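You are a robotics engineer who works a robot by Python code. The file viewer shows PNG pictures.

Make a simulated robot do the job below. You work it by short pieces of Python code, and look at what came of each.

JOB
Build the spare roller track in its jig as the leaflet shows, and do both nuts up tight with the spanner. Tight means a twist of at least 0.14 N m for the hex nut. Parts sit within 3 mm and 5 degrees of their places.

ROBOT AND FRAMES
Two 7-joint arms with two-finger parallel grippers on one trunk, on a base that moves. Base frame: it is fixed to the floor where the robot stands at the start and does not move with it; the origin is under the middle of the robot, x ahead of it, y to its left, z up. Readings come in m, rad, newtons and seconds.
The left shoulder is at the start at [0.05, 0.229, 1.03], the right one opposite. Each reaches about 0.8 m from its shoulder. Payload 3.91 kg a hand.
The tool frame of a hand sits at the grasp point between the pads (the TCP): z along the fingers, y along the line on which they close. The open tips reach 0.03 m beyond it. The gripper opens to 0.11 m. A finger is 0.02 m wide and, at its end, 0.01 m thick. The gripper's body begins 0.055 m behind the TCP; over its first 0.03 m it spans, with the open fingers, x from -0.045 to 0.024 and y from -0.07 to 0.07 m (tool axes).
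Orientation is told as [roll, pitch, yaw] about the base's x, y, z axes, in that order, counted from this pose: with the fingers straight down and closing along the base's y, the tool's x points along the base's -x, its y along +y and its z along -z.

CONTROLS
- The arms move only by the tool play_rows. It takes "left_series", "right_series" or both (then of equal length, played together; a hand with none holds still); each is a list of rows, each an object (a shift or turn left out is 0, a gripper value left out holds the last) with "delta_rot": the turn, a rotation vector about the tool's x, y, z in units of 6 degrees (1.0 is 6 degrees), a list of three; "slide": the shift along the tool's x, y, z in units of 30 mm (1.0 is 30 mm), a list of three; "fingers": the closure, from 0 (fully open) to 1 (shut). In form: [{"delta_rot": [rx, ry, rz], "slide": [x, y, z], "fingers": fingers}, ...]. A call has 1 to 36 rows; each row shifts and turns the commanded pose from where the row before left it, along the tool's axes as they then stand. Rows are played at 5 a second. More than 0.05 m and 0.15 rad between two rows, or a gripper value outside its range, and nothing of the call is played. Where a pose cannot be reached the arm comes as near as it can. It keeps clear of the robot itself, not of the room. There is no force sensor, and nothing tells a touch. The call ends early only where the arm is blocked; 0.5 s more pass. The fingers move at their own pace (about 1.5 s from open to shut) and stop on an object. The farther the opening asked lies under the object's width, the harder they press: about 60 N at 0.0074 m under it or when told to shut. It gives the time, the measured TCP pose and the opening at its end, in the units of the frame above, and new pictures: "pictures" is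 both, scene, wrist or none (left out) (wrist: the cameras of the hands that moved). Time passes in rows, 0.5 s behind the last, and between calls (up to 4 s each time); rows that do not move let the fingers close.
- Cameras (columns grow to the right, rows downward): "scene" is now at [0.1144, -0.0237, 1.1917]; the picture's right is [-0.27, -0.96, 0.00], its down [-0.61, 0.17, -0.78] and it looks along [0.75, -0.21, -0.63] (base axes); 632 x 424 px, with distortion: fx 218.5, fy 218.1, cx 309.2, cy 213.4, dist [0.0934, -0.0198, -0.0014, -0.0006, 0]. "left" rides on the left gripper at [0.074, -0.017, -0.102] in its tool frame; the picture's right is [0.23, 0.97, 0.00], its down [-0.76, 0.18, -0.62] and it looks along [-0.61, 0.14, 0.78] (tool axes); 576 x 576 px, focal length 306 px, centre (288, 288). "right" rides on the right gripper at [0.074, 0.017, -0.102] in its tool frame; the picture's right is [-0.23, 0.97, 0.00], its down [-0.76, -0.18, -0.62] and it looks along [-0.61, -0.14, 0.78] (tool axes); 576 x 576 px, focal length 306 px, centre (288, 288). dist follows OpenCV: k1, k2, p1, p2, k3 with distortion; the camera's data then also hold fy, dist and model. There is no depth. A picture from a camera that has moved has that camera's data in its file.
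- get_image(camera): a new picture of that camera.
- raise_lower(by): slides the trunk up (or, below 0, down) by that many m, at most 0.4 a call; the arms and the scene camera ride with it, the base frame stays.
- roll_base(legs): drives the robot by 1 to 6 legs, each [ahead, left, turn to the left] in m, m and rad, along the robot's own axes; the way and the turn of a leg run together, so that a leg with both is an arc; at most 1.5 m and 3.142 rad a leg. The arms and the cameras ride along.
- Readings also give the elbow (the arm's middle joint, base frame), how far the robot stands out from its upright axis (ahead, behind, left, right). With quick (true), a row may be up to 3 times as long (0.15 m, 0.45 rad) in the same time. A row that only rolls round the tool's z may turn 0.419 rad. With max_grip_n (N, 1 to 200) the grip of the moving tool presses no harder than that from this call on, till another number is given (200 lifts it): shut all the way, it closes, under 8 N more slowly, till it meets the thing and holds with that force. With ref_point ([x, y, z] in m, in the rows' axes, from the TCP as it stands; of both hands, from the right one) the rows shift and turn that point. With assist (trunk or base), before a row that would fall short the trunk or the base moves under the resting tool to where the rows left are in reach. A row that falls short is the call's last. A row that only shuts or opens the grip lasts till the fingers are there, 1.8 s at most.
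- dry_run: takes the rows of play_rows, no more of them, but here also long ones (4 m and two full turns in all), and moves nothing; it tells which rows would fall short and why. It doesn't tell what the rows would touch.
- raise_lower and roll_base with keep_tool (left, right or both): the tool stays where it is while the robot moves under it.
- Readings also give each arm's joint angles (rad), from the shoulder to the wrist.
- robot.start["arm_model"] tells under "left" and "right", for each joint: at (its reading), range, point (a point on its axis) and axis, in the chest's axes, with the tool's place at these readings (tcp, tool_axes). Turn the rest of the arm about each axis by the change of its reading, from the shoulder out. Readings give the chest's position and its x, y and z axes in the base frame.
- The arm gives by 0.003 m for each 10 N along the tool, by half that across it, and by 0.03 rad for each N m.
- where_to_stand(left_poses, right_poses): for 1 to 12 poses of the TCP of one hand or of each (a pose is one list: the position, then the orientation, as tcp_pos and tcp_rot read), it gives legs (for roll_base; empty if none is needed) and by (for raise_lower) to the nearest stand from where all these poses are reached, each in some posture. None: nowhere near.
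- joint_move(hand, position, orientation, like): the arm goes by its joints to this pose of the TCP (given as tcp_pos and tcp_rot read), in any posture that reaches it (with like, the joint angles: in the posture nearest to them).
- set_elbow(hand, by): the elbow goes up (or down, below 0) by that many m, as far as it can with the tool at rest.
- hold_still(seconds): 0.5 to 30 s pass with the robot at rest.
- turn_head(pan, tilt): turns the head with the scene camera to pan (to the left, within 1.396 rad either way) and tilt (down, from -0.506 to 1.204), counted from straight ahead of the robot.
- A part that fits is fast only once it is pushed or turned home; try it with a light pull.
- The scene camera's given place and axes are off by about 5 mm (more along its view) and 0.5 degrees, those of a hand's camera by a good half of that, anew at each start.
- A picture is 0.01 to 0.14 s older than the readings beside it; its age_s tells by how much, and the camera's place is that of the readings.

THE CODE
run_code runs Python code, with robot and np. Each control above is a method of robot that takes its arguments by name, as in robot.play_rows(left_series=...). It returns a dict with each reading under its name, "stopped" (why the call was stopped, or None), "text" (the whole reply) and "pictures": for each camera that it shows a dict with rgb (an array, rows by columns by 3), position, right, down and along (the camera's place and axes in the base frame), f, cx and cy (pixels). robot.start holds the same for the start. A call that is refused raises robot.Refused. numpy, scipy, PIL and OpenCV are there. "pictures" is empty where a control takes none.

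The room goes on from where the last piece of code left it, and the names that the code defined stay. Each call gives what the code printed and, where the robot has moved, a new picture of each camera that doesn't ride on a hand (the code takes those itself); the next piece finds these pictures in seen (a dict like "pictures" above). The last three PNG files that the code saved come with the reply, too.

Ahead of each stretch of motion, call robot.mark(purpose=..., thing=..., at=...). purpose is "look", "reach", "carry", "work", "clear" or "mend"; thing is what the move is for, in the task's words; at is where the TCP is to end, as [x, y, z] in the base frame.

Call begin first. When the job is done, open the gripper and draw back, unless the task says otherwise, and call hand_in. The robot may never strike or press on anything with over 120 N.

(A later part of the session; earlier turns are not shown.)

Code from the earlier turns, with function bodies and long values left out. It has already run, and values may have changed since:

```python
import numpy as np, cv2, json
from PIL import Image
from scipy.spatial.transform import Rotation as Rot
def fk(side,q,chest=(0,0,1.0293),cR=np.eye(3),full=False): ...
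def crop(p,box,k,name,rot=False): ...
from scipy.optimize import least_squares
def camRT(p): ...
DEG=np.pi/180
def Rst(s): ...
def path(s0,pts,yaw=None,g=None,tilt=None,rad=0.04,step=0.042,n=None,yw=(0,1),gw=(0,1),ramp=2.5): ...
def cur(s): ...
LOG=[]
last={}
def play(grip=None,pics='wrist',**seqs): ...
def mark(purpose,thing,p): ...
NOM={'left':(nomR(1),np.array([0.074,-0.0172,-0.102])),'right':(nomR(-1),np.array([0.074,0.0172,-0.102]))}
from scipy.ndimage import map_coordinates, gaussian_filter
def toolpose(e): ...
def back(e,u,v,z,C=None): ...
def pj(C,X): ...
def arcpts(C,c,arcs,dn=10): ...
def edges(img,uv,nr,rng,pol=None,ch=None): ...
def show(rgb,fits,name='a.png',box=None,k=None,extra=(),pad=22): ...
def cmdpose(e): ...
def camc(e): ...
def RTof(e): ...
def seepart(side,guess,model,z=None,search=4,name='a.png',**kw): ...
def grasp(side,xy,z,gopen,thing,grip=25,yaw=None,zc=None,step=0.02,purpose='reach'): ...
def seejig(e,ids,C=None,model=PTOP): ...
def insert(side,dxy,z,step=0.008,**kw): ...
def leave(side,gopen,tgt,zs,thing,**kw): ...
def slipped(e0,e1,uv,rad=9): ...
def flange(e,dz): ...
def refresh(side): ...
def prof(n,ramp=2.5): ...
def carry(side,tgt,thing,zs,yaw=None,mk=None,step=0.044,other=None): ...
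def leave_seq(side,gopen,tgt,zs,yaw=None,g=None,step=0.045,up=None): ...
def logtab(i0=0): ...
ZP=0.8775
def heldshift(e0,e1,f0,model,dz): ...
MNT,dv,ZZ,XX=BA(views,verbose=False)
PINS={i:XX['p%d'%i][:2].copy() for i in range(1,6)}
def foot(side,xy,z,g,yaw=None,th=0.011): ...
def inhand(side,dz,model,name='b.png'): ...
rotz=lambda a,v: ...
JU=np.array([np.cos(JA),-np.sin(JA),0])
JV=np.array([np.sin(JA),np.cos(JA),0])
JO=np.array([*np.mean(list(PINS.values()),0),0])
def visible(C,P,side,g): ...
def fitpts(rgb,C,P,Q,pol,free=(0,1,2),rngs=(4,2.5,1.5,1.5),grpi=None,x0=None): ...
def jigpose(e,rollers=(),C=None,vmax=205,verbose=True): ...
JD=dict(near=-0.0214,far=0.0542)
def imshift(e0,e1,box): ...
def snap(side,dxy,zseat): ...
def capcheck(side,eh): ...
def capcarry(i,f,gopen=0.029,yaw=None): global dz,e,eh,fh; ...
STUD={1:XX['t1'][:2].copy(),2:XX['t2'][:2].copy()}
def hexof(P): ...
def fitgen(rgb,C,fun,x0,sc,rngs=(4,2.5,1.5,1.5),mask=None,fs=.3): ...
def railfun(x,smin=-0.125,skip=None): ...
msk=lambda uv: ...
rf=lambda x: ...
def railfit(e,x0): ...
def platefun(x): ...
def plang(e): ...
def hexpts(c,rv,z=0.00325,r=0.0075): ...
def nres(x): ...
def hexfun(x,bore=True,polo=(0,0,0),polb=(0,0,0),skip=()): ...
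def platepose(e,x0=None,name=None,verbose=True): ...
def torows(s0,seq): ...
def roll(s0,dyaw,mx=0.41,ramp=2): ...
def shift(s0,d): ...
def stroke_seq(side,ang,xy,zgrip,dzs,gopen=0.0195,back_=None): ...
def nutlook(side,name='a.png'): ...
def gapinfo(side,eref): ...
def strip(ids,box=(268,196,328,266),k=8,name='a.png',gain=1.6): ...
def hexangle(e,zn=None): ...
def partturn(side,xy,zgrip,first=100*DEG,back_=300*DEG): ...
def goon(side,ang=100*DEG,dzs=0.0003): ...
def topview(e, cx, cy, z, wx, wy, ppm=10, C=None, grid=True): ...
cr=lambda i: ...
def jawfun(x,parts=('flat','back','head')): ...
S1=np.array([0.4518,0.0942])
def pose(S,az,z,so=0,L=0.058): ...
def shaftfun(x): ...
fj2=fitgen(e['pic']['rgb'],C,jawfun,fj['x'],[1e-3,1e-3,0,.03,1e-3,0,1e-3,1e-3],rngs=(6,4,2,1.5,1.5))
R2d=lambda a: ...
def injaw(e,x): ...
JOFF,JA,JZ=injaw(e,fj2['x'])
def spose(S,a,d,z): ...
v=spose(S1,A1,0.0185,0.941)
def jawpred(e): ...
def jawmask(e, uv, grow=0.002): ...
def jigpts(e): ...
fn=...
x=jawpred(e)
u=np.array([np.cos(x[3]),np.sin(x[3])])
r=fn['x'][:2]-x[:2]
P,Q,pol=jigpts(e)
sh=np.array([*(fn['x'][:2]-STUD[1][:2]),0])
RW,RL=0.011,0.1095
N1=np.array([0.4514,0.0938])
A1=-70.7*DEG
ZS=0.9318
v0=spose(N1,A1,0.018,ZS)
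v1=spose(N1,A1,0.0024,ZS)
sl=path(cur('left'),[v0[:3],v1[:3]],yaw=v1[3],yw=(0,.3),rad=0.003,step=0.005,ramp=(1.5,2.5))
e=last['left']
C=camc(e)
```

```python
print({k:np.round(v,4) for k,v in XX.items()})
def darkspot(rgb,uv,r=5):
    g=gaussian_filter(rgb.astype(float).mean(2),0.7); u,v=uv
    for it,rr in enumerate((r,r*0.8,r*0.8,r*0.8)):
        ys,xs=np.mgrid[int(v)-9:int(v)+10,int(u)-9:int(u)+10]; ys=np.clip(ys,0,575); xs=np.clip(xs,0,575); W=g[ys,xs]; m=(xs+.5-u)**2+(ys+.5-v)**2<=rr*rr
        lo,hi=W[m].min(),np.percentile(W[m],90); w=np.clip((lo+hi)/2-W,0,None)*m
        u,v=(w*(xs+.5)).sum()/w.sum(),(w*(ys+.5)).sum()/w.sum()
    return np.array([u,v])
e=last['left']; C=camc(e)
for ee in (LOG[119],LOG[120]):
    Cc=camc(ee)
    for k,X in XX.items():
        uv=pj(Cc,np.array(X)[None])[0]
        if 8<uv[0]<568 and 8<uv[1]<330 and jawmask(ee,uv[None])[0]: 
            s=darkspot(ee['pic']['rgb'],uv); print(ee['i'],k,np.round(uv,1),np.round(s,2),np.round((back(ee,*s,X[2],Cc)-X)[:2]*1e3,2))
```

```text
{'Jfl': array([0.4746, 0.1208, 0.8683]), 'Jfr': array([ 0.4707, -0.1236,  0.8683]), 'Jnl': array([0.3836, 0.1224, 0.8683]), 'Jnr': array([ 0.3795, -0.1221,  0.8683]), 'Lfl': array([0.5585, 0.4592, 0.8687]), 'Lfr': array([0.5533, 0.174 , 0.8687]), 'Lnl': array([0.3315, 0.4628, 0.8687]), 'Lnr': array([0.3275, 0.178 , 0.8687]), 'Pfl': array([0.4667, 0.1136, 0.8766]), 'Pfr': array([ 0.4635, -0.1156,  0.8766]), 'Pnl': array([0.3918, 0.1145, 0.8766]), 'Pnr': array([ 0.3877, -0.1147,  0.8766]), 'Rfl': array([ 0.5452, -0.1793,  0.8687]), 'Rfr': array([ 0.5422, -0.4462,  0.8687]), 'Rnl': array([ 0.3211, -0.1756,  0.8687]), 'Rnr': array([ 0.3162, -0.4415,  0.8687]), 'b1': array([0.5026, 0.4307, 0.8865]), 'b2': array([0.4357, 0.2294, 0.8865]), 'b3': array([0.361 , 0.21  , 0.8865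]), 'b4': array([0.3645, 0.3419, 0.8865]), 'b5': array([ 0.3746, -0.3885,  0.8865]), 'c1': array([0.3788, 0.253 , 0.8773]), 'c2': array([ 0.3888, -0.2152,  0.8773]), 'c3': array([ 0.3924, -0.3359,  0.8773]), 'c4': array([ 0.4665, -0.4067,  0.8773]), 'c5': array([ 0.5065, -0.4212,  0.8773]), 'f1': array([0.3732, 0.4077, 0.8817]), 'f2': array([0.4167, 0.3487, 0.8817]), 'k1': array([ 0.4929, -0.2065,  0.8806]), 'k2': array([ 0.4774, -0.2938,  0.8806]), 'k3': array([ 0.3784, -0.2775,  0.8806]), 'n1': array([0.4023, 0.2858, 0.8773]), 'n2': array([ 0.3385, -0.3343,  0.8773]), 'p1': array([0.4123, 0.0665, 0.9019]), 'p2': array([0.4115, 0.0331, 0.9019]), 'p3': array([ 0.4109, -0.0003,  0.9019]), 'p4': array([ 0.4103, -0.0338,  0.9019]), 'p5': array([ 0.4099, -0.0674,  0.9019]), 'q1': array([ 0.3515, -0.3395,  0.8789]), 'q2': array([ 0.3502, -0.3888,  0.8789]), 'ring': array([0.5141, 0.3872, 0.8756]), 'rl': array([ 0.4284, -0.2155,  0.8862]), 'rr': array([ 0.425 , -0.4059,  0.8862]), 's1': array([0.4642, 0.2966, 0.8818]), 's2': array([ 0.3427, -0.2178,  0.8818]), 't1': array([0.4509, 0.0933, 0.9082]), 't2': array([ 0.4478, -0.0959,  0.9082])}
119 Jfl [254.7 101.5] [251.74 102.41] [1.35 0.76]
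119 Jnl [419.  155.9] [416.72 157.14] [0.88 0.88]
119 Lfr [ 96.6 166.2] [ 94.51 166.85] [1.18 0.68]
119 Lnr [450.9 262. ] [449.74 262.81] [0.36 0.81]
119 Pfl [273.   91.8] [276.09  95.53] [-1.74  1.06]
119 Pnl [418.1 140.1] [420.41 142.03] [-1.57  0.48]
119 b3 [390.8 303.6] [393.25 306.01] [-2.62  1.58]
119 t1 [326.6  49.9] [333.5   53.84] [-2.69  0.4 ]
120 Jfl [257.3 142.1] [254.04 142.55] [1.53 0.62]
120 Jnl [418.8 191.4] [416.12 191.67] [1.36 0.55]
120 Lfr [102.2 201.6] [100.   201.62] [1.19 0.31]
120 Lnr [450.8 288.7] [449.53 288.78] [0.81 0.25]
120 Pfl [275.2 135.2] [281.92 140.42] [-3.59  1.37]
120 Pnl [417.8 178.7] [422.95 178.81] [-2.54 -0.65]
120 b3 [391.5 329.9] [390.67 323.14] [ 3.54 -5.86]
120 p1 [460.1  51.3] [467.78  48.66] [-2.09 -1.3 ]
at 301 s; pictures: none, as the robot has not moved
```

```python
SCR=['Jfl','Jfr','Jnl','Jnr','Lfl','Lfr','Lnl','Lnr','Rfl','Rfr','Rnl','Rnr']
def gauge(e,S,nut0,off=(0.0012,0.0004),pic=None):
    C=camc(e); rgb=e['pic']['rgb']; A=[];B=[];ks=[]
    for k in SCR:
        X=np.array(XX[k]); uv=pj(C,(X+[*off,0])[None])[0]
        if not(8<uv[0]<568 and 8<uv[1]<400 and jawmask(e,uv[None],0.003)[0]): continue
        if (C[0].T@(X-C[1]))[2]<0.05: continue
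        d=C[1]-X; hid=False
        for z in (0.891,0.8995):
            Y=X+d*(z-X[2])/d[2]-JO; hid|=(abs(Y@JU-0.0384)<0.014)&(abs(Y@JV)<0.113)
        for z,rr in ((0.884,0.02),(0.8945,0.017),(0.906,0.014)):
            Y=X+d*(z-X[2])/d[2]
            for i in PINS: hid|=np.linalg.norm(Y[:2]-PINS[i])<rr
        if hid: continue
        s=darkspot(rgb,uv,r=5 if k[0]=='J' else 4); A.append(X[:2]); B.append(back(e,*s,X[2],C)[:2]); ks.append(k)
    A,B=np.array(A),np.array(B); a,b=A-A.mean(0),B-B.mean(0)
    th=np.arctan2((a[:,0]*b[:,1]-a[:,1]*b[:,0]).sum(),(a*b).sum()); scl=np.sqrt((b*b).sum()/(a*a).sum()); res=b-scl*a@R2d(th).T
    lag=-th  # true yaw minus commanded yaw
    fjj=fitgen(rgb,C,lambda x:jawfun(x,('head',))[:2]+([(0,0,0)]*28,),jawpred(e),[1e-3,1e-3,0,0,0,0,0,0],rngs=(2.5,1.5,1.2))
    x=jawpred(e); t=np.array([np.sin(e['cmd'][3]),-np.cos(e['cmd'][3])]); dj=(fjj['x'][:2]-x[:2])@t
    fn=fitgen(rgb,C,lambda x:hexfun(x,bore=False,polo=(-1,-1,-1),skip=(1,4)),[*S,0.906,nut0,0.0063,0.004],[1e-3,1e-3,0,.05,1e-3,0],rngs=(2.5,1.5,1.2))
    out=dict(lag=lag,hand=e['cmd'][3]+lag,jaw=x[3]+lag+dj/0.056,nut=fn['x'][3]+lag,fn=fn,fj=fjj)
    print(f"#{e['i']} cmd yaw {e['cmd'][3]/DEG:.2f} lag {lag/DEG:.2f} | in-grip shift {dj*1e3:.2f} mm | jaw {out['jaw']/DEG:.2f} nut {out['nut']/DEG:.2f} (rms {fn['rms']:.2f}, af {fn['x'][4]*2e3:.2f}) nut at",np.round(fn['x'][:2],4),'| screws',ks,'scale %.4f res %.2f mm'%(scl,abs(res).max()*1e3),'tang err %.1f'%((toolpose(e)[1]-e['cmd'][:3])[:2]@-t*1e3))
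    if pic: show(rgb,[fn,fjj],pic,box=(270,50,385,175),k=7)
    return out
def turn(S,ang,mx=3*DEG):
    c0=cur('left'); n=int(np.ceil(abs(ang)/mx-1e-6)); sl=[]
    for i in range(1,n+1):
        v=c0.copy(); a=ang*i/n; v[3]+=a; v[:2]=S+R2d(a)@(c0[:2]-S); sl.append(v)
    return sl
g=gauge(LOG[119],N1,A1); g=gauge(LOG[120],N1,A1)
N1=np.array([0.4516,0.0939])
sl=turn(N1,-7*DEG); mark('work','tighten hex nut with spanner',sl[-1]); play(left=sl)
g=gauge(last['left'],N1,A1+7*DEG*0,pic='a.png')
```

```text
#119 cmd yaw 92.14 lag -0.02 | in-grip shift -0.09 mm | jaw -70.50 nut -70.00 (rms 0.08, af 12.69) nut at [0.4513 0.0938] | screws ['Jfl', 'Jnl', 'Lfr', 'Lnr'] scale 1.0030 res 0.26 mm tang err 0.9
#120 cmd yaw 91.84 lag -0.06 | in-grip shift 0.19 mm | jaw -70.56 nut -68.97 (rms 0.11, af 12.62) nut at [0.4517 0.0936] | screws ['Jfl', 'Jnl', 'Lfr', 'Lnr'] scale 1.0008 res 0.29 mm tang err 1.8
#121 left t=302.4 n=3 cmd [0.4541 0.1523 0.9318] 84.8 err mm [-1.8 -0.  -1.3] mrad [1.2 1.9 6.2] open 0.0132 q [ 1.91  0.67 -1.73  1.76 -1.3   1.58 -0.59] chest z 1.0302 elbow [0.29 0.4  1.11]
#121 cmd yaw 84.84 lag -0.09 | in-grip shift 0.35 mm | jaw -77.44 nut -74.51 (rms 0.07, af 12.60) nut at [0.4518 0.0936] | screws ['Jfl', 'Jnl', 'Lfr', 'Lnr'] scale 0.9991 res 0.17 mm tang err 1.8
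box (270, 50, 385, 175) k 7
at 302 s; pictures: scene, a.png
```

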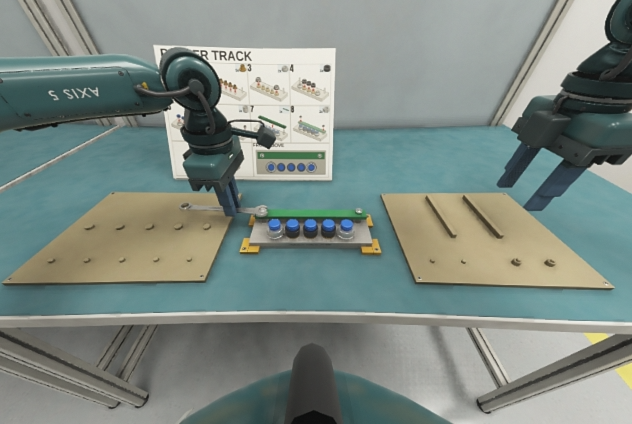

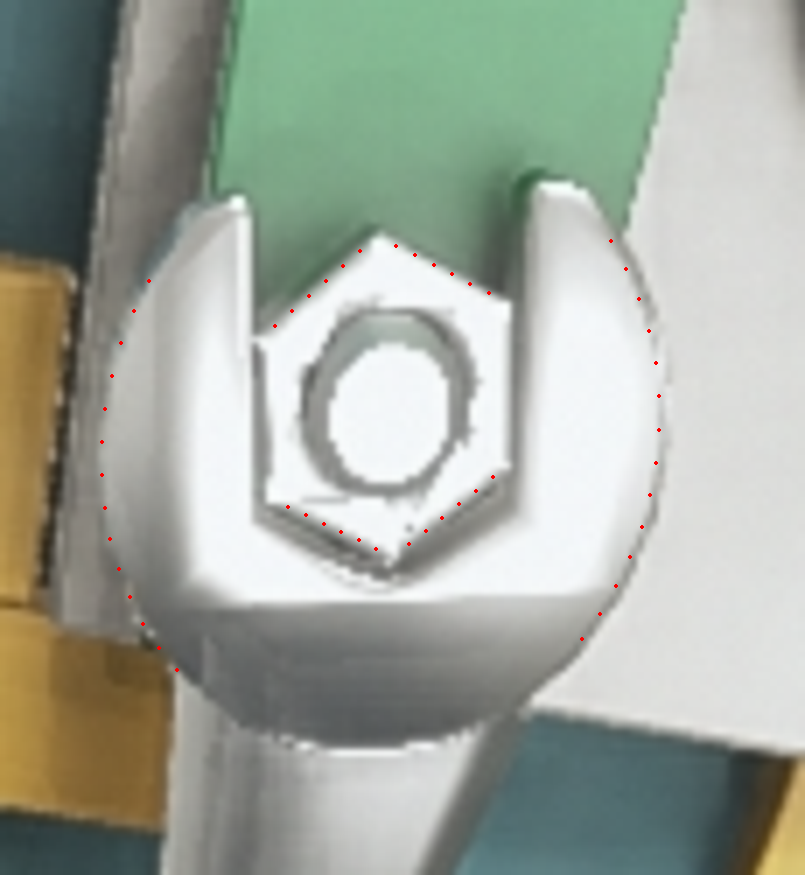

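```python
def tstep(S,ang,ref,pic='a.png'):
    sl=turn(S,-ang); mark('work','tighten hex nut with spanner',sl[-1]); play(left=sl); e=last['left']
    g=gauge(e,S,e['cmd'][3]+JA+3*DEG,pic=pic); print('   text shift',imshift(LOG[ref],e,(296,178,322,210))[0]); G[e['i']]=g; return g
G={}
print(imshift(LOG[120],LOG[121],(296,178,322,210)))
for k in range(3):
    g=tstep(N1,4*DEG,120)
    if g['lag']>0.15*DEG: break
```

```text
(array([-0.08,  0.  ], dtype=float32), 0.985)
#122 left t=303.1 n=2 cmd [0.4582 0.152  0.9318] 80.8 err mm [-2.1  0.1  0.6] mrad [-0.2  5.1  3.1] open 0.0132 q [ 1.9   0.66 -1.72  1.74 -1.3   1.58 -0.67] chest z 1.0302 elbow [0.29 0.4  1.11]
#122 cmd yaw 80.84 lag -0.09 | in-grip shift 0.21 mm | jaw -81.58 nut -78.98 (rms 0.03, af 12.65) nut at [0.4517 0.0936] | screws ['Jfl', 'Jnl', 'Lfr', 'Lnr'] scale 1.0015 res 0.26 mm tang err 1.5
box (270, 50, 385, 175) k 7
   text shift [-0.1  -0.03]
#123 left t=304.0 n=2 cmd [0.4622 0.1514 0.9318] 76.8 err mm [-2.1 -0.3 -0.3] mrad [1.7 2.7 4.9] open 0.0132 q [ 1.9   0.65 -1.72  1.72 -1.31  1.59 -0.74] chest z 1.0302 elbow [0.29 0.4  1.11]
#123 cmd yaw 76.84 lag -0.02 | in-grip shift 0.27 mm | jaw -85.44 nut -83.39 (rms 0.06, af 12.62) nut at [0.4517 0.0936] | screws ['Jfl', 'Jnl', 'Lfr', 'Lnr'] scale 0.9995 res 0.27 mm tang err 1.8
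box (270, 50, 385, 175) k 7
   text shift [-0.08 -0.08]
#124 left t=304.9 n=2 cmd [0.4662 0.1505 0.9318] 72.8 err mm [-1.1 -1.1 -0.5] mrad [-0.1  3.2  3.7] open 0.0132 q [ 1.89  0.65 -1.71  1.7  -1.31  1.6  -0.82] chest z 1.0302 elbow [0.3  0.4  1.11]
#124 cmd yaw 72.84 lag -0.04 | in-grip shift 0.37 mm | jaw -89.37 nut -87.86 (rms 0.09, af 12.67) nut at [0.4517 0.0936] | screws ['Jfl', 'Jnl', 'Lfr', 'Lnr'] scale 1.0003 res 0.21 mm tang err 1.2
box (270, 50, 385, 175) k 7
   text shift [-0.11 -0.08]
at 305 s; pictures: scene, a.png
```

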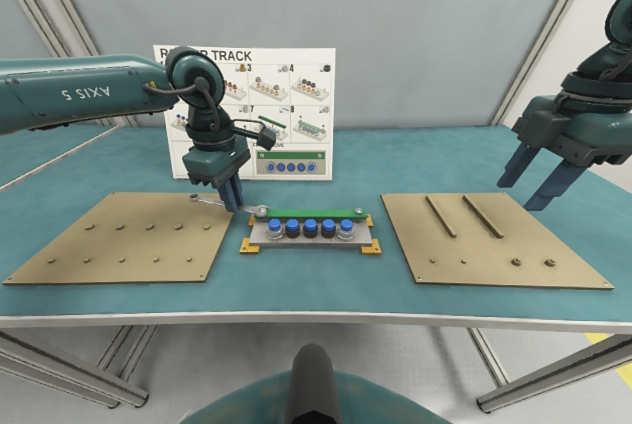

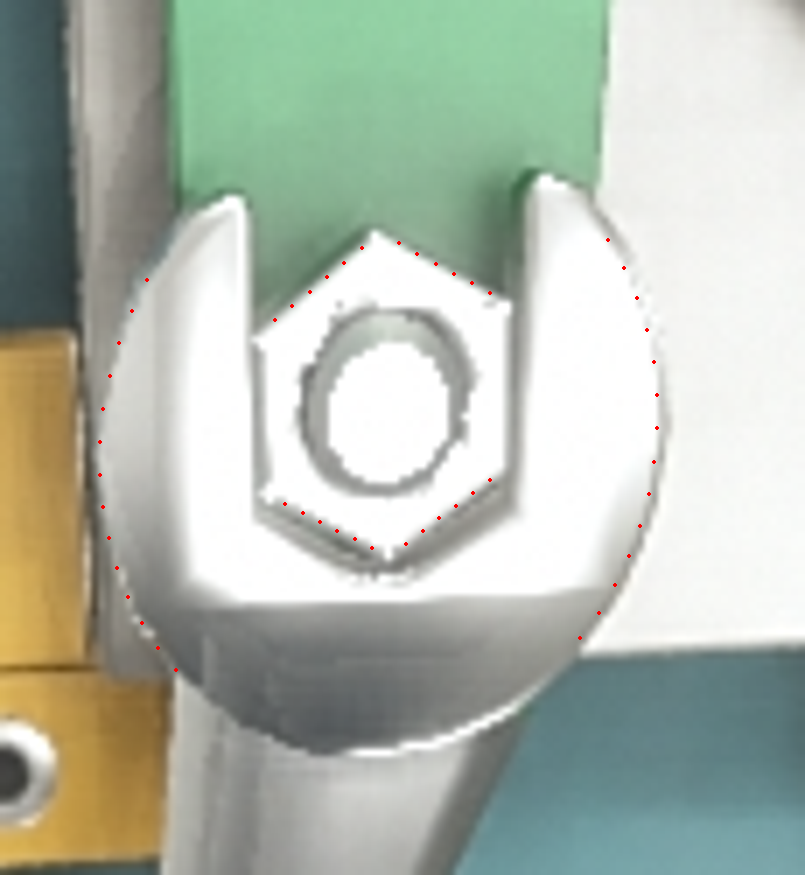

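```python
for k in range(5):
    g=tstep(N1,6*DEG,120)
    if g['lag']>0.2*DEG or last['left']['open']>0.0135: break
crop(last['left']['pic'],(0,0,576,400),2,'b.png')
```

```text
#125 left t=305.6 n=2 cmd [0.472  0.1487 0.9318] 66.8 err mm [-1.4 -0.6  0.1] mrad [-0.3  4.5  5.4] open 0.0132 q [ 1.88  0.63 -1.7   1.67 -1.32  1.6  -0.94] chest z 1.0302 elbow [0.3  0.4  1.11]
#125 cmd yaw 66.84 lag -0.03 | in-grip shift 0.29 mm | jaw -95.43 nut -94.34 (rms 0.16, af 12.68) nut at [0.4516 0.0935] | screws ['Jfl', 'Jnl', 'Lfr', 'Lnr'] scale 1.0009 res 0.28 mm tang err 1.5
box (270, 50, 385, 175) k 7
   text shift [-0.01 -0.11]
#126 left t=306.3 n=2 cmd [0.4777 0.1462 0.9318] 60.8 err mm [-1.8 -0.1 -0.5] mrad [-3.4  4.2  4.1] open 0.0132 q [ 1.87  0.62 -1.69  1.65 -1.32  1.61 -1.05] chest z 1.0302 elbow [0.3  0.39 1.1 ]
#126 cmd yaw 60.84 lag 0.03 | in-grip shift 0.36 mm | jaw -101.30 nut -101.16 (rms 0.20, af 12.67) nut at [0.4515 0.0935] | screws ['Jnl', 'Lfr', 'Lnr'] scale 1.0014 res 0.31 mm tang err 1.6
box (270, 50, 385, 175) k 7
   text shift [-1.08  0.96]
#127 left t=307.1 n=2 cmd [0.483  0.1432 0.9318] 54.8 err mm [-2.   0.4 -0.8] mrad [-4.7  2.1  1.8] open 0.0132 q [ 1.86  0.6  -1.68  1.62 -1.33  1.61 -1.17] chest z 1.0302 elbow [0.31 0.39 1.1 ]
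#127 cmd yaw 54.84 lag 0.17 | in-grip shift 0.42 mm | jaw -107.10 nut -106.90 (rms 0.17, af 12.65) nut at [0.4515 0.0934] | screws ['Jnl', 'Lfr'] scale 0.9996 res 0.00 mm tang err 1.7
box (270, 50, 385, 175) k 7
   text shift [-7.49 -1.23]
#128 left t=307.9 n=2 cmd [0.488  0.1397 0.9318] 48.8 err mm [-2.  -0.3  0.1] mrad [1.3 1.5 7.6] open 0.0132 q [ 1.85  0.58 -1.67  1.59 -1.34  1.62 -1.28] chest z 1.0302 elbow [0.31 0.38 1.1 ]
code124:17: RuntimeWarning: invalid value encountered in scalar divide
  th=np.arctan2((a[:,0]*b[:,1]-a[:,1]*b[:,0]).sum(),(a*b).sum()); scl=np.sqrt((b*b).sum()/(a*a).sum()); res=b-scl*a@R2d(th).T
#128 cmd yaw 48.84 lag -0.00 | in-grip shift 0.76 mm | jaw -112.92 nut -112.92 (rms 0.17, af 12.62) nut at [0.4518 0.0932] | screws ['Jnl'] scale nan res nan mm tang err 1.2
box (270, 50, 385, 175) k 7
Traceback (most recent call last):
  File "code126", line 2, in <module>
    g=tstep(N1,6*DEG,120)
  File "code125", line 3, in tstep
    g=gauge(e,S,e['cmd'][3]+JA+3*DEG,pic=pic); print('   text shift',imshift(LOG[ref],e,(296,178,322,210))[0]); G[e['i']]=g; return g
                                                                     ~~~~~~~^^^^^^^^^^^^^^^^^^^^^^^^^^^^^^
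  File "code62", line 7, in imshift
    W=np.eye(2,3,dtype=np.float32); cc,W=cv2.findTransformECC(a,b,W,cv2.MOTION_TRANSLATION,(3,100,1e-6),None,3); return np.round(W[:,2],2),round(cc,3)
                                         ~~~~~~~~~~~~~~~~~~~~^^^^^^^^^^^^^^^^^^^^^^^^^^^^^^^^^^^^^^^^^^^^^^^^^^
cv2.error: OpenCV(4.12.0) /io/opencv/modules/video/src/ecc.cpp:574: error: (-7:Iterations do not converge) NaN encountered. in function 'findTransformECC'
at 308 s; pictures: scene, a.png
```

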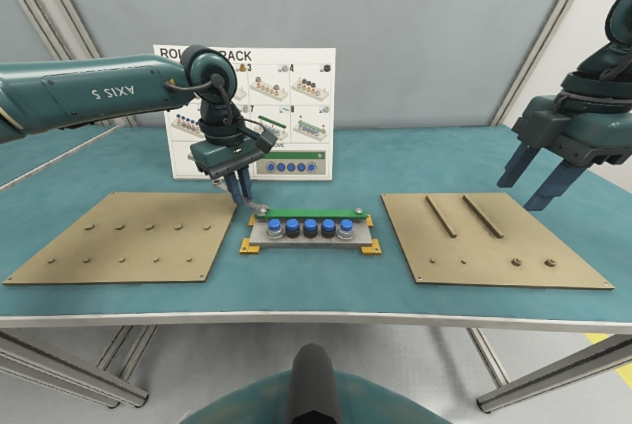

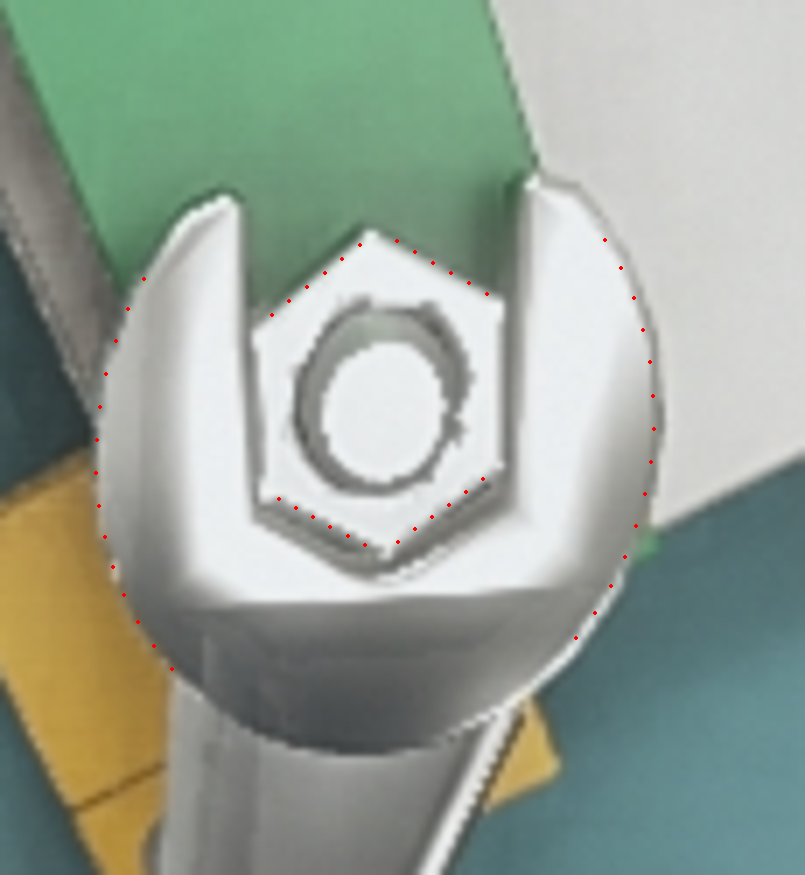

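```python
def scenefit(e,S,x0=(0,0,0),pic=None):
    C=camc(e); P,Q,pol=jigpts(e)
    # cap tops
    for i in PINS:
        p,q,_=arcpts(C,np.array([*PINS[i],0.8962]),[(10.8,9.5,100,260)]); uv=pj(C,p); ok=(uv[:,0]>6)&(uv[:,0]<570)&(uv[:,1]>6)&jawmask(e,uv)&((C[0].T@(p-C[1]).T)[2]>0.05)
    S3=np.array([*S,0]); off=np.array([0.0008,0.0003,0])
    def fun(x):
        Rm=np.eye(3); Rm[:2,:2]=R2d(x[2]); f=lambda X:(X+off-S3)@Rm.T+S3+[x[0],x[1],0]
        return f(P),f(Q),pol
    f=fitgen(e['pic']['rgb'],C,fun,x0,[1e-3,1e-3,.01],rngs=(3,2,1.5,1.2)); return f
def jawfit(e):
    C=camc(e); x=jawpred(e)
    def fun(x):
        cx,cy,z,a=x[:4]; c=np.array([cx,cy,z]); u=np.array([np.cos(a),np.sin(a),0]); v=np.array([-u[1],u[0],0]); P=[];Q=[]
        for sg in (1,):
            p=c+sg*0.0069*v+np.linspace(0.0075,0.0108,8)[:,None]*u; P.append(p);Q.append(p-sg*1e-4*v)
        P,Q=np.vstack(P),np.vstack(Q); return P,Q,[(-1,0,-1)]*len(P)
    P,Q,pol=fun(x); uv=pj(C,P); nr=pj(C,Q)-uv; k=np.linalg.norm(nr,axis=1); nr/=k[:,None]
    d,pk=edges(gaussian_filter(e['pic']['rgb'].astype(float),(.5,.5,0)),uv,nr,3,np.array(pol)); return -np.median(d/k*0.1)
for i in range(119,129):
    e=LOG[i]; f=scenefit(e,N1); Rm,p=toolpose(e); t=np.array([-np.sin(e['cmd'][3]),np.cos(e['cmd'][3])])
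    print(i,'yaw %.1f lag %.2f'%(e['cmd'][3]/DEG,-f['x'][2]/DEG),'shift',np.round(f['x'][:2]*1e3,2),'rms %.2f n %d'%(f['rms'],len(f['uv'])),'jaw edge %.2f'%jawfit(e),'read yaw err %.2f'%(Rot.from_matrix(Rm@Rst(e['cmd']).T).as_rotvec()[2]/DEG),'open',e['open'])
show(e['pic']['rgb'],[f],'a.png',box=(0,0,576,380),k=2)
Image.fromarray(np.hstack([np.array(Image.fromarray(LOG[i]['pic']['rgb']).crop((275,65,375,260)).resize((400,780),Image.BICUBIC)) for i in (120,127,128)])).save('b.png')
```

```text
119 yaw 92.1 lag 0.13 shift [-0.92 -0.33] rms 0.09 n 34 jaw edge -0.17 read yaw err 0.06 open 0.0132
120 yaw 91.8 lag -1.63 shift [-1.46  0.45] rms 0.31 n 46 jaw edge -0.08 read yaw err 0.14 open 0.0132
121 yaw 84.8 lag 0.58 shift [-0.38 -0.7 ] rms 0.25 n 42 jaw edge 0.13 read yaw err 0.33 open 0.0132
122 yaw 80.8 lag 0.83 shift [-0.38 -0.86] rms 0.24 n 44 jaw edge 0.06 read yaw err 0.26 open 0.0132
123 yaw 76.8 lag 0.61 shift [-0.39 -0.82] rms 0.26 n 44 jaw edge 0.16 read yaw err 0.31 open 0.0132
124 yaw 72.8 lag 0.20 shift [-0.71 -0.49] rms 0.24 n 45 jaw edge 0.18 read yaw err 0.27 open 0.0132
125 yaw 66.8 lag -0.53 shift [-0.09 -0.34] rms 0.21 n 47 jaw edge 0.27 read yaw err 0.33 open 0.0132
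126 yaw 60.8 lag -0.34 shift [-0.08 -0.38] rms 0.19 n 47 jaw edge 0.29 read yaw err 0.26 open 0.0132
127 yaw 54.8 lag -0.05 shift [ 0.05 -0.55] rms 0.19 n 50 jaw edge 0.29 read yaw err 0.08 open 0.0132
128 yaw 48.8 lag 0.14 shift [ 0.38 -0.85] rms 0.16 n 54 jaw edge 0.81 read yaw err 0.44 open 0.0132
box (0, 0, 576, 380) k 2
at 308 s; pictures: a.png, b.png
```

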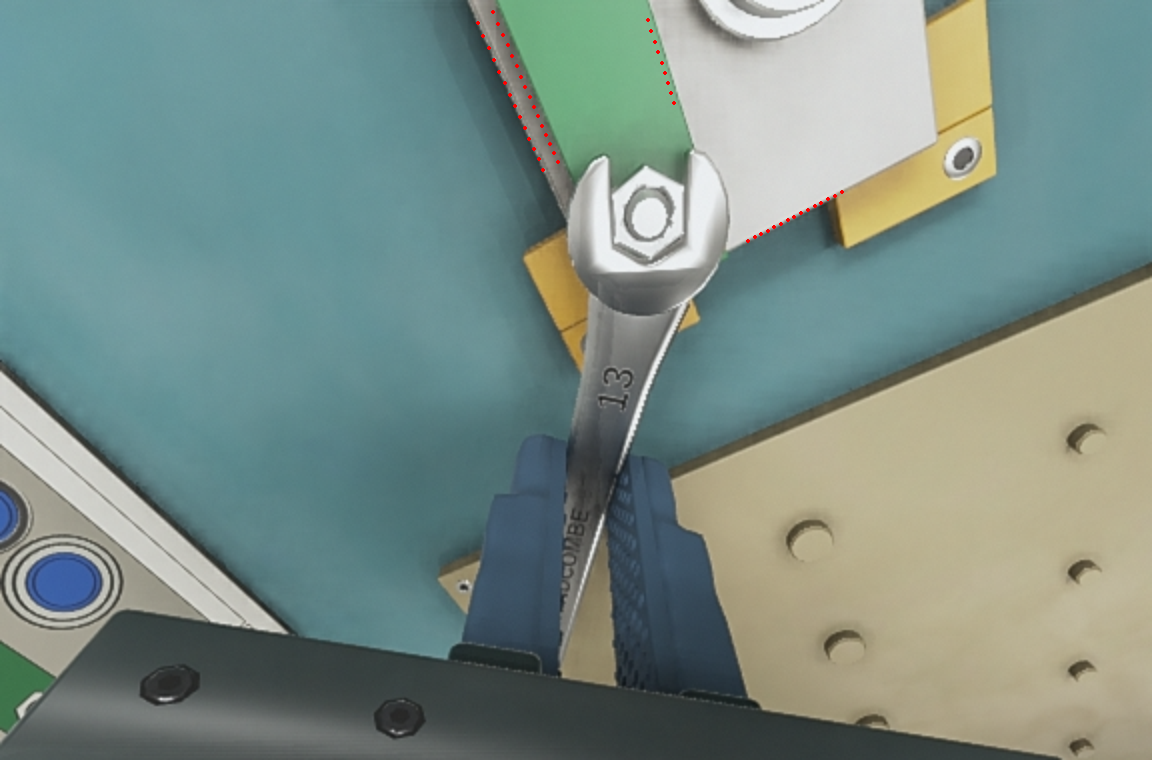

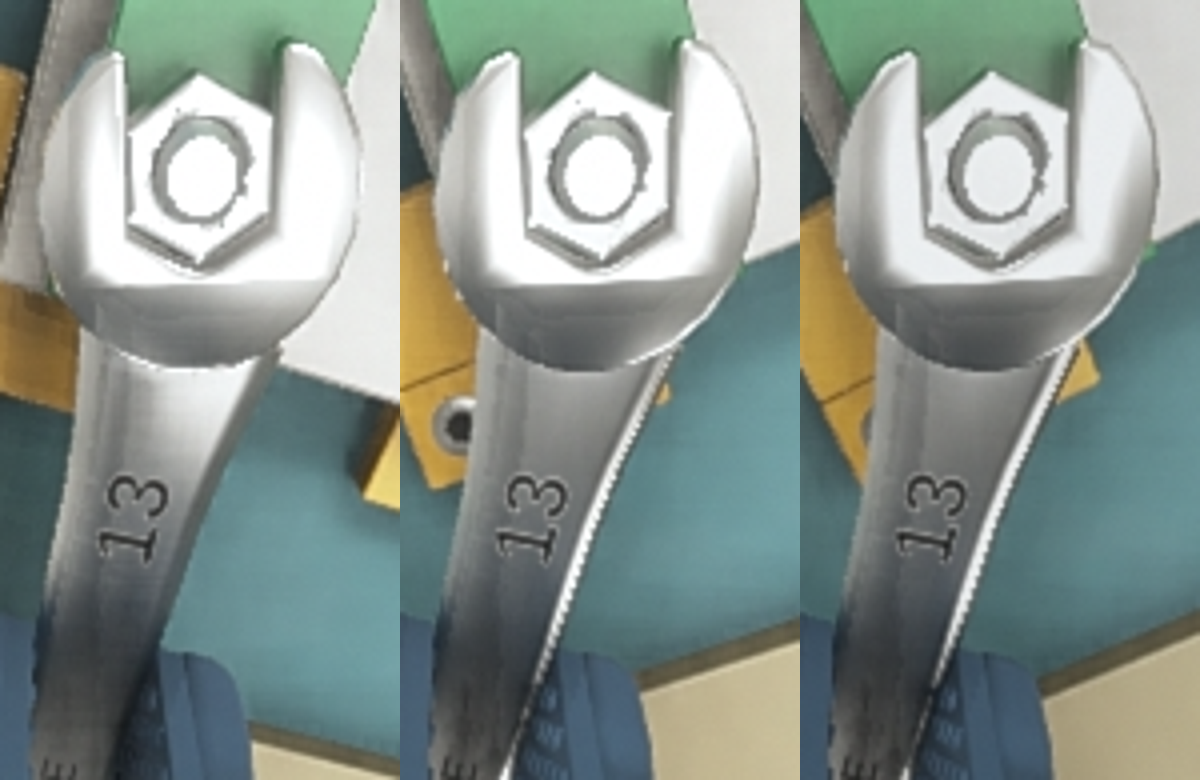

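```python
def hp(e,box):
    g=e['pic']['rgb'].astype(np.float32).mean(2); g=np.log(g+10); g=gaussian_filter(g,0.6)-gaussian_filter(g,2.0); return g[box[1]:box[3],box[0]:box[2]].astype(np.float32)
def tshift(e0,e1,box=(297,181,318,208)):
    a=hp(e0,box); big=(box[0]-6,box[1]-6,box[2]+6,box[3]+6); b=hp(e1,big)
    W=np.array([[1,0,6],[0,1,6]],np.float32)
    try: cc,W=cv2.findTransformECC(a,b,W,cv2.MOTION_TRANSLATION,(3,100,1e-6),None,1)
    except Exception: return None
    return np.round(W[:,2]-6,2),round(cc,2)
for i in range(118,129):
    e=LOG[i]; print(i,tshift(LOG[126],e,(300,182,316,207)),np.round(e['q'],4))
```

```text
118 (array([0.17, 0.1 ], dtype=float32), 0.96) [ 1.838  0.873 -1.78   1.52  -1.4    1.578 -0.948]
119 (array([0.17, 0.1 ], dtype=float32), 0.96) [ 1.936  0.731 -1.716  1.813 -1.283  1.602 -0.464]
120 (array([0.18, 0.06], dtype=float32), 0.97) [ 1.929  0.681 -1.74   1.792 -1.29   1.567 -0.45 ]
121 (array([0.13, 0.06], dtype=float32), 0.98) [ 1.913  0.667 -1.73   1.756 -1.295  1.581 -0.588]
122 (array([0.1 , 0.06], dtype=float32), 0.98) [ 1.904  0.663 -1.721  1.74  -1.3    1.583 -0.668]
123 (array([0.04, 0.02], dtype=float32), 0.99) [ 1.897  0.653 -1.716  1.721 -1.306  1.592 -0.744]
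124 (array([ 0.02, -0.02], dtype=float32), 0.99) [ 1.888  0.646 -1.709  1.703 -1.309  1.595 -0.822]
125 (array([0.04, 0.  ], dtype=float32), 1.0) [ 1.876  0.632 -1.698  1.674 -1.316  1.6   -0.939]
126 (array([0., 0.], dtype=float32), 1.0) [ 1.866  0.616 -1.689  1.648 -1.323  1.606 -1.052]
127 (array([-0.16, -0.01], dtype=float32), 0.98) [ 1.855  0.6   -1.679  1.623 -1.332  1.611 -1.169]
128 (array([-0.23, -0.14], dtype=float32), 0.97) [ 1.847  0.581 -1.67   1.593 -1.339  1.62  -1.276]
at 308 s; pictures: none, as the robot has not moved
```

```python
def linepts(L,n=None):
    a,b=np.array(L['a']),np.array(L['b']); l=np.linalg.norm(b-a); t=np.linspace(0,1,n or int(l/0.002)+1)[:,None]; d=(b-a)/l; nr=np.array([d[1],-d[0],0]); return a+t*(b-a),nr
def visible(e,P):
    C=camc(e); uv=pj(C,P); ok=((C[0].T@(P-C[1]).T)[2]>0.05)&(uv[:,0]>6)&(uv[:,0]<570)&(uv[:,1]>6)&(uv[:,1]<420)&jawmask(e,uv); d=C[1]-P
    for z,rr in ((0.884,0.020),(0.8945,0.017),(0.906,0.0135)):
        X=P+d*((z-P[:,2])/d[:,2])[:,None]
        for i in PINS: ok&=(np.linalg.norm(X[:,:2]-PINS[i],axis=1)>rr)|(P[:,2]>z)
    for z in (0.891,0.8995):
        X=P+d*((z-P[:,2])/d[:,2])[:,None]-JO; ok&=~((P[:,2]<0.89)&(abs(X@JU-0.0384)<0.0135)&(abs(X@JV)<0.1125))
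    X=P+d*((ZP-P[:,2])/d[:,2])[:,None]-JO; ok&=~((P[:,2]<0.875)&(abs(X@JU-0.0164)<0.04)&(abs(X@JV)<0.117))
    return ok
e=LOG[120]; C=camc(e); bk=lambda u,v,z:back(e,u/2,v/2,z,C)
LN={'board':dict(a=bk(180,375,0.8678),b=bk(922,566,0.8678),pol=(1,1,0.3)),
    'pend':dict(a=bk(696,315,ZP),b=bk(834,353,ZP),pol=(0,0,0)),
    'pnear':dict(a=bk(842,340,ZP),b=bk(1020,15,ZP),pol=(0,0,0)),
    'rnear':dict(a=bk(728,155,0.8995),b=bk(784,3,0.8995),pol=(0,0,0))}
for k,L in LN.items(): print(k,np.round(L['a'],4),np.round(L['b'],4))
ex=[pj(C,linepts(L)[0]) for L in LN.values()]
show(e['pic']['rgb'],[],'a.png',box=(60,0,560,320),k=3,extra=ex)
```

```text
board [0.5594 0.1676 0.8678] [0.3229 0.1723 0.8678]
pend [0.4302 0.1139 0.8775] [0.3932 0.1134 0.8775]
pnear [0.3929 0.11   0.8775] [0.3916 0.0478 0.8775]
rnear [0.4404 0.0817 0.8995] [0.4399 0.0608 0.8995]
box (60, 0, 560, 320) k 3
at 308 s; pictures: a.png
```

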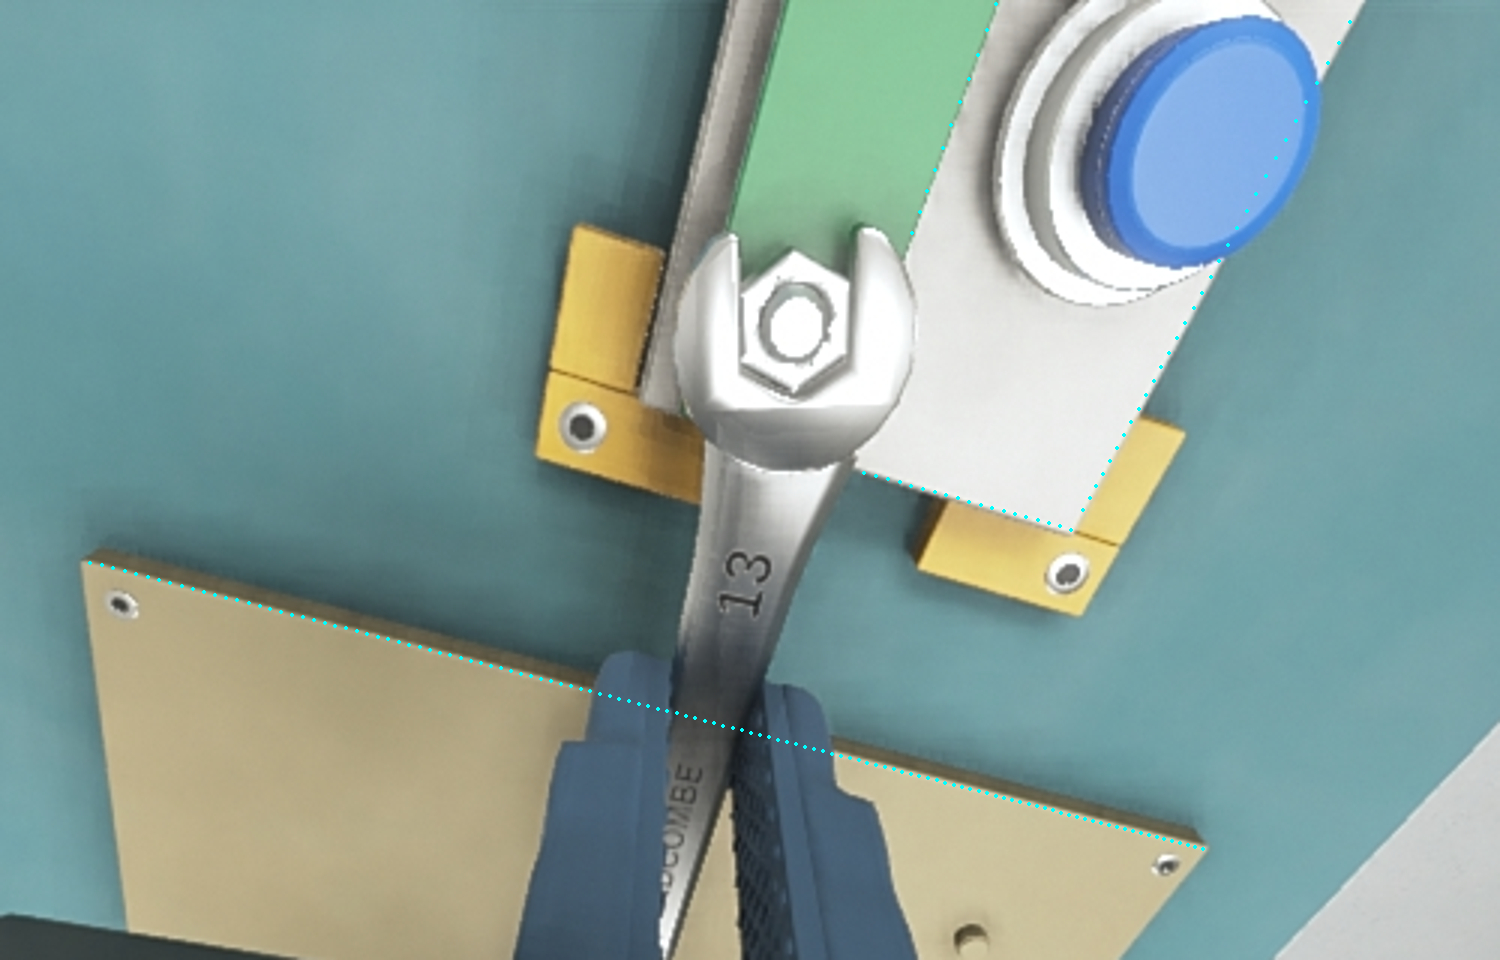

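```python
def refline(e,L):
    P,nr=linepts(L); ok=visible(e,P); t=np.linspace(0,1,len(P))[ok,None]; P=P[ok]
    f=fitgen(e['pic']['rgb'],camc(e),lambda x:(P+nr*(x[0]*(1-t)+x[1]*t),P+nr*(x[0]*(1-t)+x[1]*t+1e-4),[L['pol']]*len(P)),[0,0],[1e-3,1e-3],rngs=(3,2,1.5))
    print(len(P),np.round(f['x']*1e3,2),round(f['rms'],2)); return dict(L,a=L['a']+nr*f['x'][0],b=L['b']+nr*f['x'][1])
e=LOG[120]; C=camc(e); print(linepts(LN['board'])[1])
LN['board']['pol']=tuple(np.array((1,1,0.3))*np.sign(linepts(LN['board'])[1][1]))
LR={k:refline(e,L) for k,L in LN.items()}
LM={k:back(e,*darkspot(e['pic']['rgb'],pj(C,(np.array(XX[k])+[0.0012,0.0004,0])[None])[0],5 if k[0]=='J' else 4),XX[k][2],C) for k in ('Jfl','Jnl','Lfr','Lnr')}
def pose6(e,lines,marks,pic=None,force=()):
    C0=camc(e); rgb=e['pic']['rgb']; img=gaussian_filter(rgb.astype(float),(.5,.5,0)); p0=e['cmd'][:3]
    def cam_(x):
        Rm=Rot.from_rotvec(x[3:]*1e-3).as_matrix(); return Rm@C0[0],p0+x[:3]*1e-3+Rm@(C0[1]-p0)
    P=[];Q=[];pol=[]
    for L in lines.values():
        p,nr=linepts(L); ok=visible(e,p); P.append(p[ok]);Q.append(p[ok]+1e-4*nr); pol+=[L['pol']]*ok.sum()
    P,Q=np.vstack(P),np.vstack(Q); ks=[k for k,X in marks.items() if visible(e,X[None])[0] or k in force]; M=np.array([marks[k] for k in ks]).reshape(-1,3); x=np.zeros(6)
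    for rng in (4,2.5,1.5,1.5):
        Cc=cam_(x); uv=pj(Cc,P); nr=pj(Cc,Q)-uv; nr/=np.linalg.norm(nr,axis=1)[:,None]; d,pk=edges(img,uv,nr,rng,np.array(pol)); tg=uv+d[:,None]*nr; w=np.clip(pk/25,0,1)*0.5
        ms=np.array([darkspot(rgb,u,5 if k[0]=='J' else 4) for k,u in zip(ks,pj(Cc,M))]).reshape(-1,2)
        s=least_squares(lambda y:np.r_[w*((pj(cam_(y),P)-tg)*nr).sum(1),(pj(cam_(y),M)-ms).ravel(),0.15*y[2]/0.7,0.15*y[3:5]/3],x,loss='cauchy',f_scale=.3); x=s.x
    if pic: show(rgb,[dict(uv=pj(cam_(x),P))],pic,box=(0,0,576,380),k=2,extra=[pj(cam_(x),M)])
    return x,ks,float(np.median(abs(s.fun)))
for i in range(119,129):
    e=LOG[i]; x,ks,rms=pose6(e,LR,LM,force=('Lfr',)); t=np.array([-np.sin(e['cmd'][3]),np.cos(e['cmd'][3])])
    print(i,'yaw %.1f lag %.2f deg'%(e['cmd'][3]/DEG,x[5]*1e-3/DEG),'tang %.2f'%(x[:2]@t),np.round(x,2),ks,'%.2f'%rms)
pose6(e,LR,LM,pic='a.png',force=('Lfr',));
```

```text
[0.0197 0.9998 0.    ]
80 [-0.28 -0.94] 0.07
18 [-0.04  0.59] 0.14
17 [0.42 0.47] 0.1
9 [0.33 0.3 ] 0.15
119 yaw 92.1 lag 0.06 deg tang -0.23 [ 0.24 -0.32 -0.34  1.36  0.41  1.02] ['Jfl', 'Jnl', 'Lfr', 'Lnr'] 0.03
120 yaw 91.8 lag -0.00 deg tang 0.01 [-0.   -0.02  0.01  0.24 -0.09 -0.03] ['Jfl', 'Jnl', 'Lfr', 'Lnr'] 0.04
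121 yaw 84.8 lag -0.06 deg tang 0.02 [-0.03 -0.12  0.13  0.81  0.64 -1.02] ['Jfl', 'Jnl', 'Lfr', 'Lnr'] 0.04
122 yaw 80.8 lag -0.00 deg tang 0.03 [-0.04 -0.04 -0.15  0.22  1.13 -0.05] ['Jfl', 'Jnl', 'Lfr', 'Lnr'] 0.05
123 yaw 76.8 lag 0.02 deg tang -0.01 [-0.01 -0.09  0.2  -0.11  0.29  0.34] ['Jfl', 'Jnl', 'Lfr', 'Lnr'] 0.04
124 yaw 72.8 lag 0.05 deg tang -0.01 [ 0.02  0.04  0.04 -0.27  1.2   0.84] ['Jfl', 'Jnl', 'Lfr', 'Lnr'] 0.05
125 yaw 66.8 lag 0.06 deg tang 0.04 [-0.    0.1  -0.12  0.5   1.    1.  ] ['Jfl', 'Jnl', 'Lfr', 'Lnr'] 0.05
126 yaw 60.8 lag 0.12 deg tang 0.07 [ 0.01  0.16 -0.19  1.12  0.79  2.14] ['Jnl', 'Lfr', 'Lnr'] 0.03
127 yaw 54.8 lag 0.08 deg tang -0.06 [ 0.17  0.14 -0.01 -0.25  0.77  1.36] ['Jnl', 'Lfr'] 0.02
128 yaw 48.8 lag -0.01 deg tang -0.03 [ 0.07  0.03  0.87 -1.65  0.73 -0.14] ['Jnl', 'Lfr'] 0.02
box (0, 0, 576, 380) k 2
at 308 s; pictures: a.png
```

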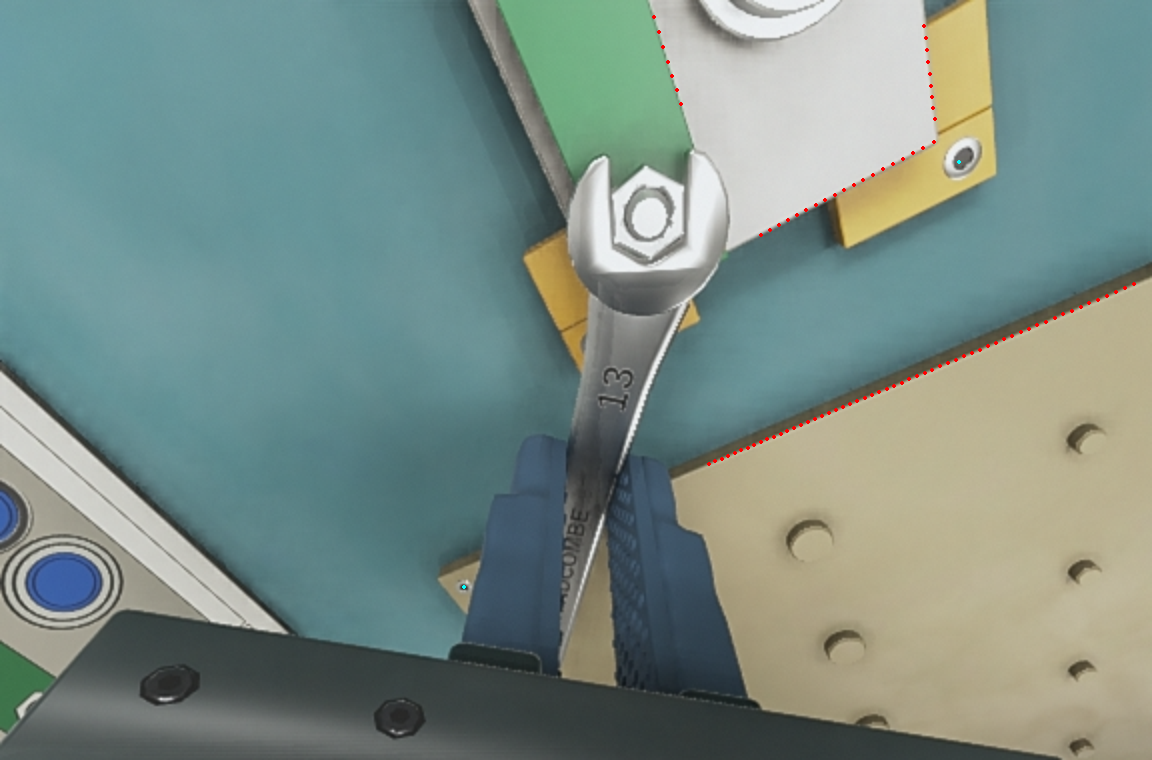

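```python
for i in range(118,129):
    e=LOG[i]; pos,Rt=fk('left',e['q'],chest=(0,0,e['chest'][2])); Rm,p=cmdpose(e)
    Rc,tc=camRT(e['pic']); R2=Rc@NOM['left'][0].T
    er=lambda A:np.round(Rot.from_matrix(A@Rm.T).as_rotvec()*1e3,1)
    print(i,'%.1f'%(e['cmd'][3]/DEG),'fk',er(Rt),np.round((pos-p)*1e3,1),'tcp',er(e['R']),'cam',er(R2),'age',e['pic']['age_s'])
print(last['r']['text'])
```

```text
118 89.6 fk [-0.5 -2.2 -1.7] [-2.7 -0.6 -0.4] tcp [-0.8 -1.1 -0.7] cam [0.8 1.1 0.7] age 0.048
119 92.1 fk [ 0.9 -0.2  1.2] [-1.2 -0.2 -1.2] tcp [ 0.1 -0.  -1.2] cam [-0.1  0.   1.2] age 0.02
120 91.8 fk [ 1.1 -1.9 -0.9] [-1.6 -0.2 -0.8] tcp [ 0.4  1.  -1.3] cam [-0.4 -1.   1.3] age 0.023
121 84.8 fk [ 1.5  1.4 -1.4] [-1.6 -0.2 -1.5] tcp [ 0.6 -1.1  0.5] cam [-0.6  1.1 -0.5] age 0.042
122 80.8 fk [-1.9 -0.4 -0.9] [-1.6 -0.3 -1.2] tcp [ 0.8  2.1 -1.4] cam [-0.8 -2.1  1.4] age 0.026
123 76.8 fk [ 0.7 -0.7 -0.4] [-1.7  0.1 -1.3] tcp [-0.6 -1.5 -0.6] cam [0.6 1.5 0.6] age 0.045
124 72.8 fk [-0.5  1.5  1.2] [-1.9  0.1 -1.7] tcp [-0.3 -0.5 -1. ] cam [0.3 0.5 1. ] age 0.046
125 66.8 fk [-0.7 -0.8  0.1] [-1.4 -0.1 -1.4] tcp [ 2.2 -0.3 -0.3] cam [-2.2  0.3  0.3] age 0.031
126 60.8 fk [ 0.6 -0.7  1. ] [-1.7 -0.3 -1.4] tcp [-0.2  0.1 -0.4] cam [ 0.2 -0.1  0.4] age 0.032
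127 54.8 fk [ 0.8 -1.2 -1.2] [-1.7 -0.3 -1.6] tcp [-1.4 -0.4  0.5] cam [ 1.4  0.4 -0.5] age 0.05
128 48.8 fk [-0.5 -1.8 -0.7] [-1.   0.4 -0.7] tcp [ 0.5 -0.8 -0.1] cam [-0.5  0.8  0.1] age 0.019
t: 307.9
left_tcp_pos: [0.7708, -0.0867, 0.9319]
left_tcp_rot: [0.002, 0.0, 0.682]
left_opening: 0.0132
left_joint angles: [1.847, 0.581, -1.67, 1.593, -1.339, 1.62, -1.276]
left_elbow: [0.6415, 0.185, 1.1038]
right_tcp_pos: [0.6153, -0.5349, 0.9903]
right_tcp_rot: [0.003, 0.002, 1.393]
right_opening: 0.0501
right_joint angles: [2.466, 1.066, -2.217, 1.827, -1.15, 1.644, 2.211]
right_elbow: [0.3404, -0.6481, 1.1507]
left joints allow a turn about the tool's z of: [1.745, -4.538]
trunk travel left (down, up): [-0.25, 0.253]
robot x, y, heading: [0.2671, -0.1361, -0.184]
stands out: [0.545, 0.295, 0.447, 0.564]
chest position: [0.269, -0.1376, 1.0302]
chest axes: [[0.9842, -0.1771, -0.0003], [0.1771, 0.9842, -0.0001], [0.0003, 0.0, 1.0]]
head pan, tilt: [0.0, 0.721]
at 308 s; pictures: none, as the robot has not moved
```

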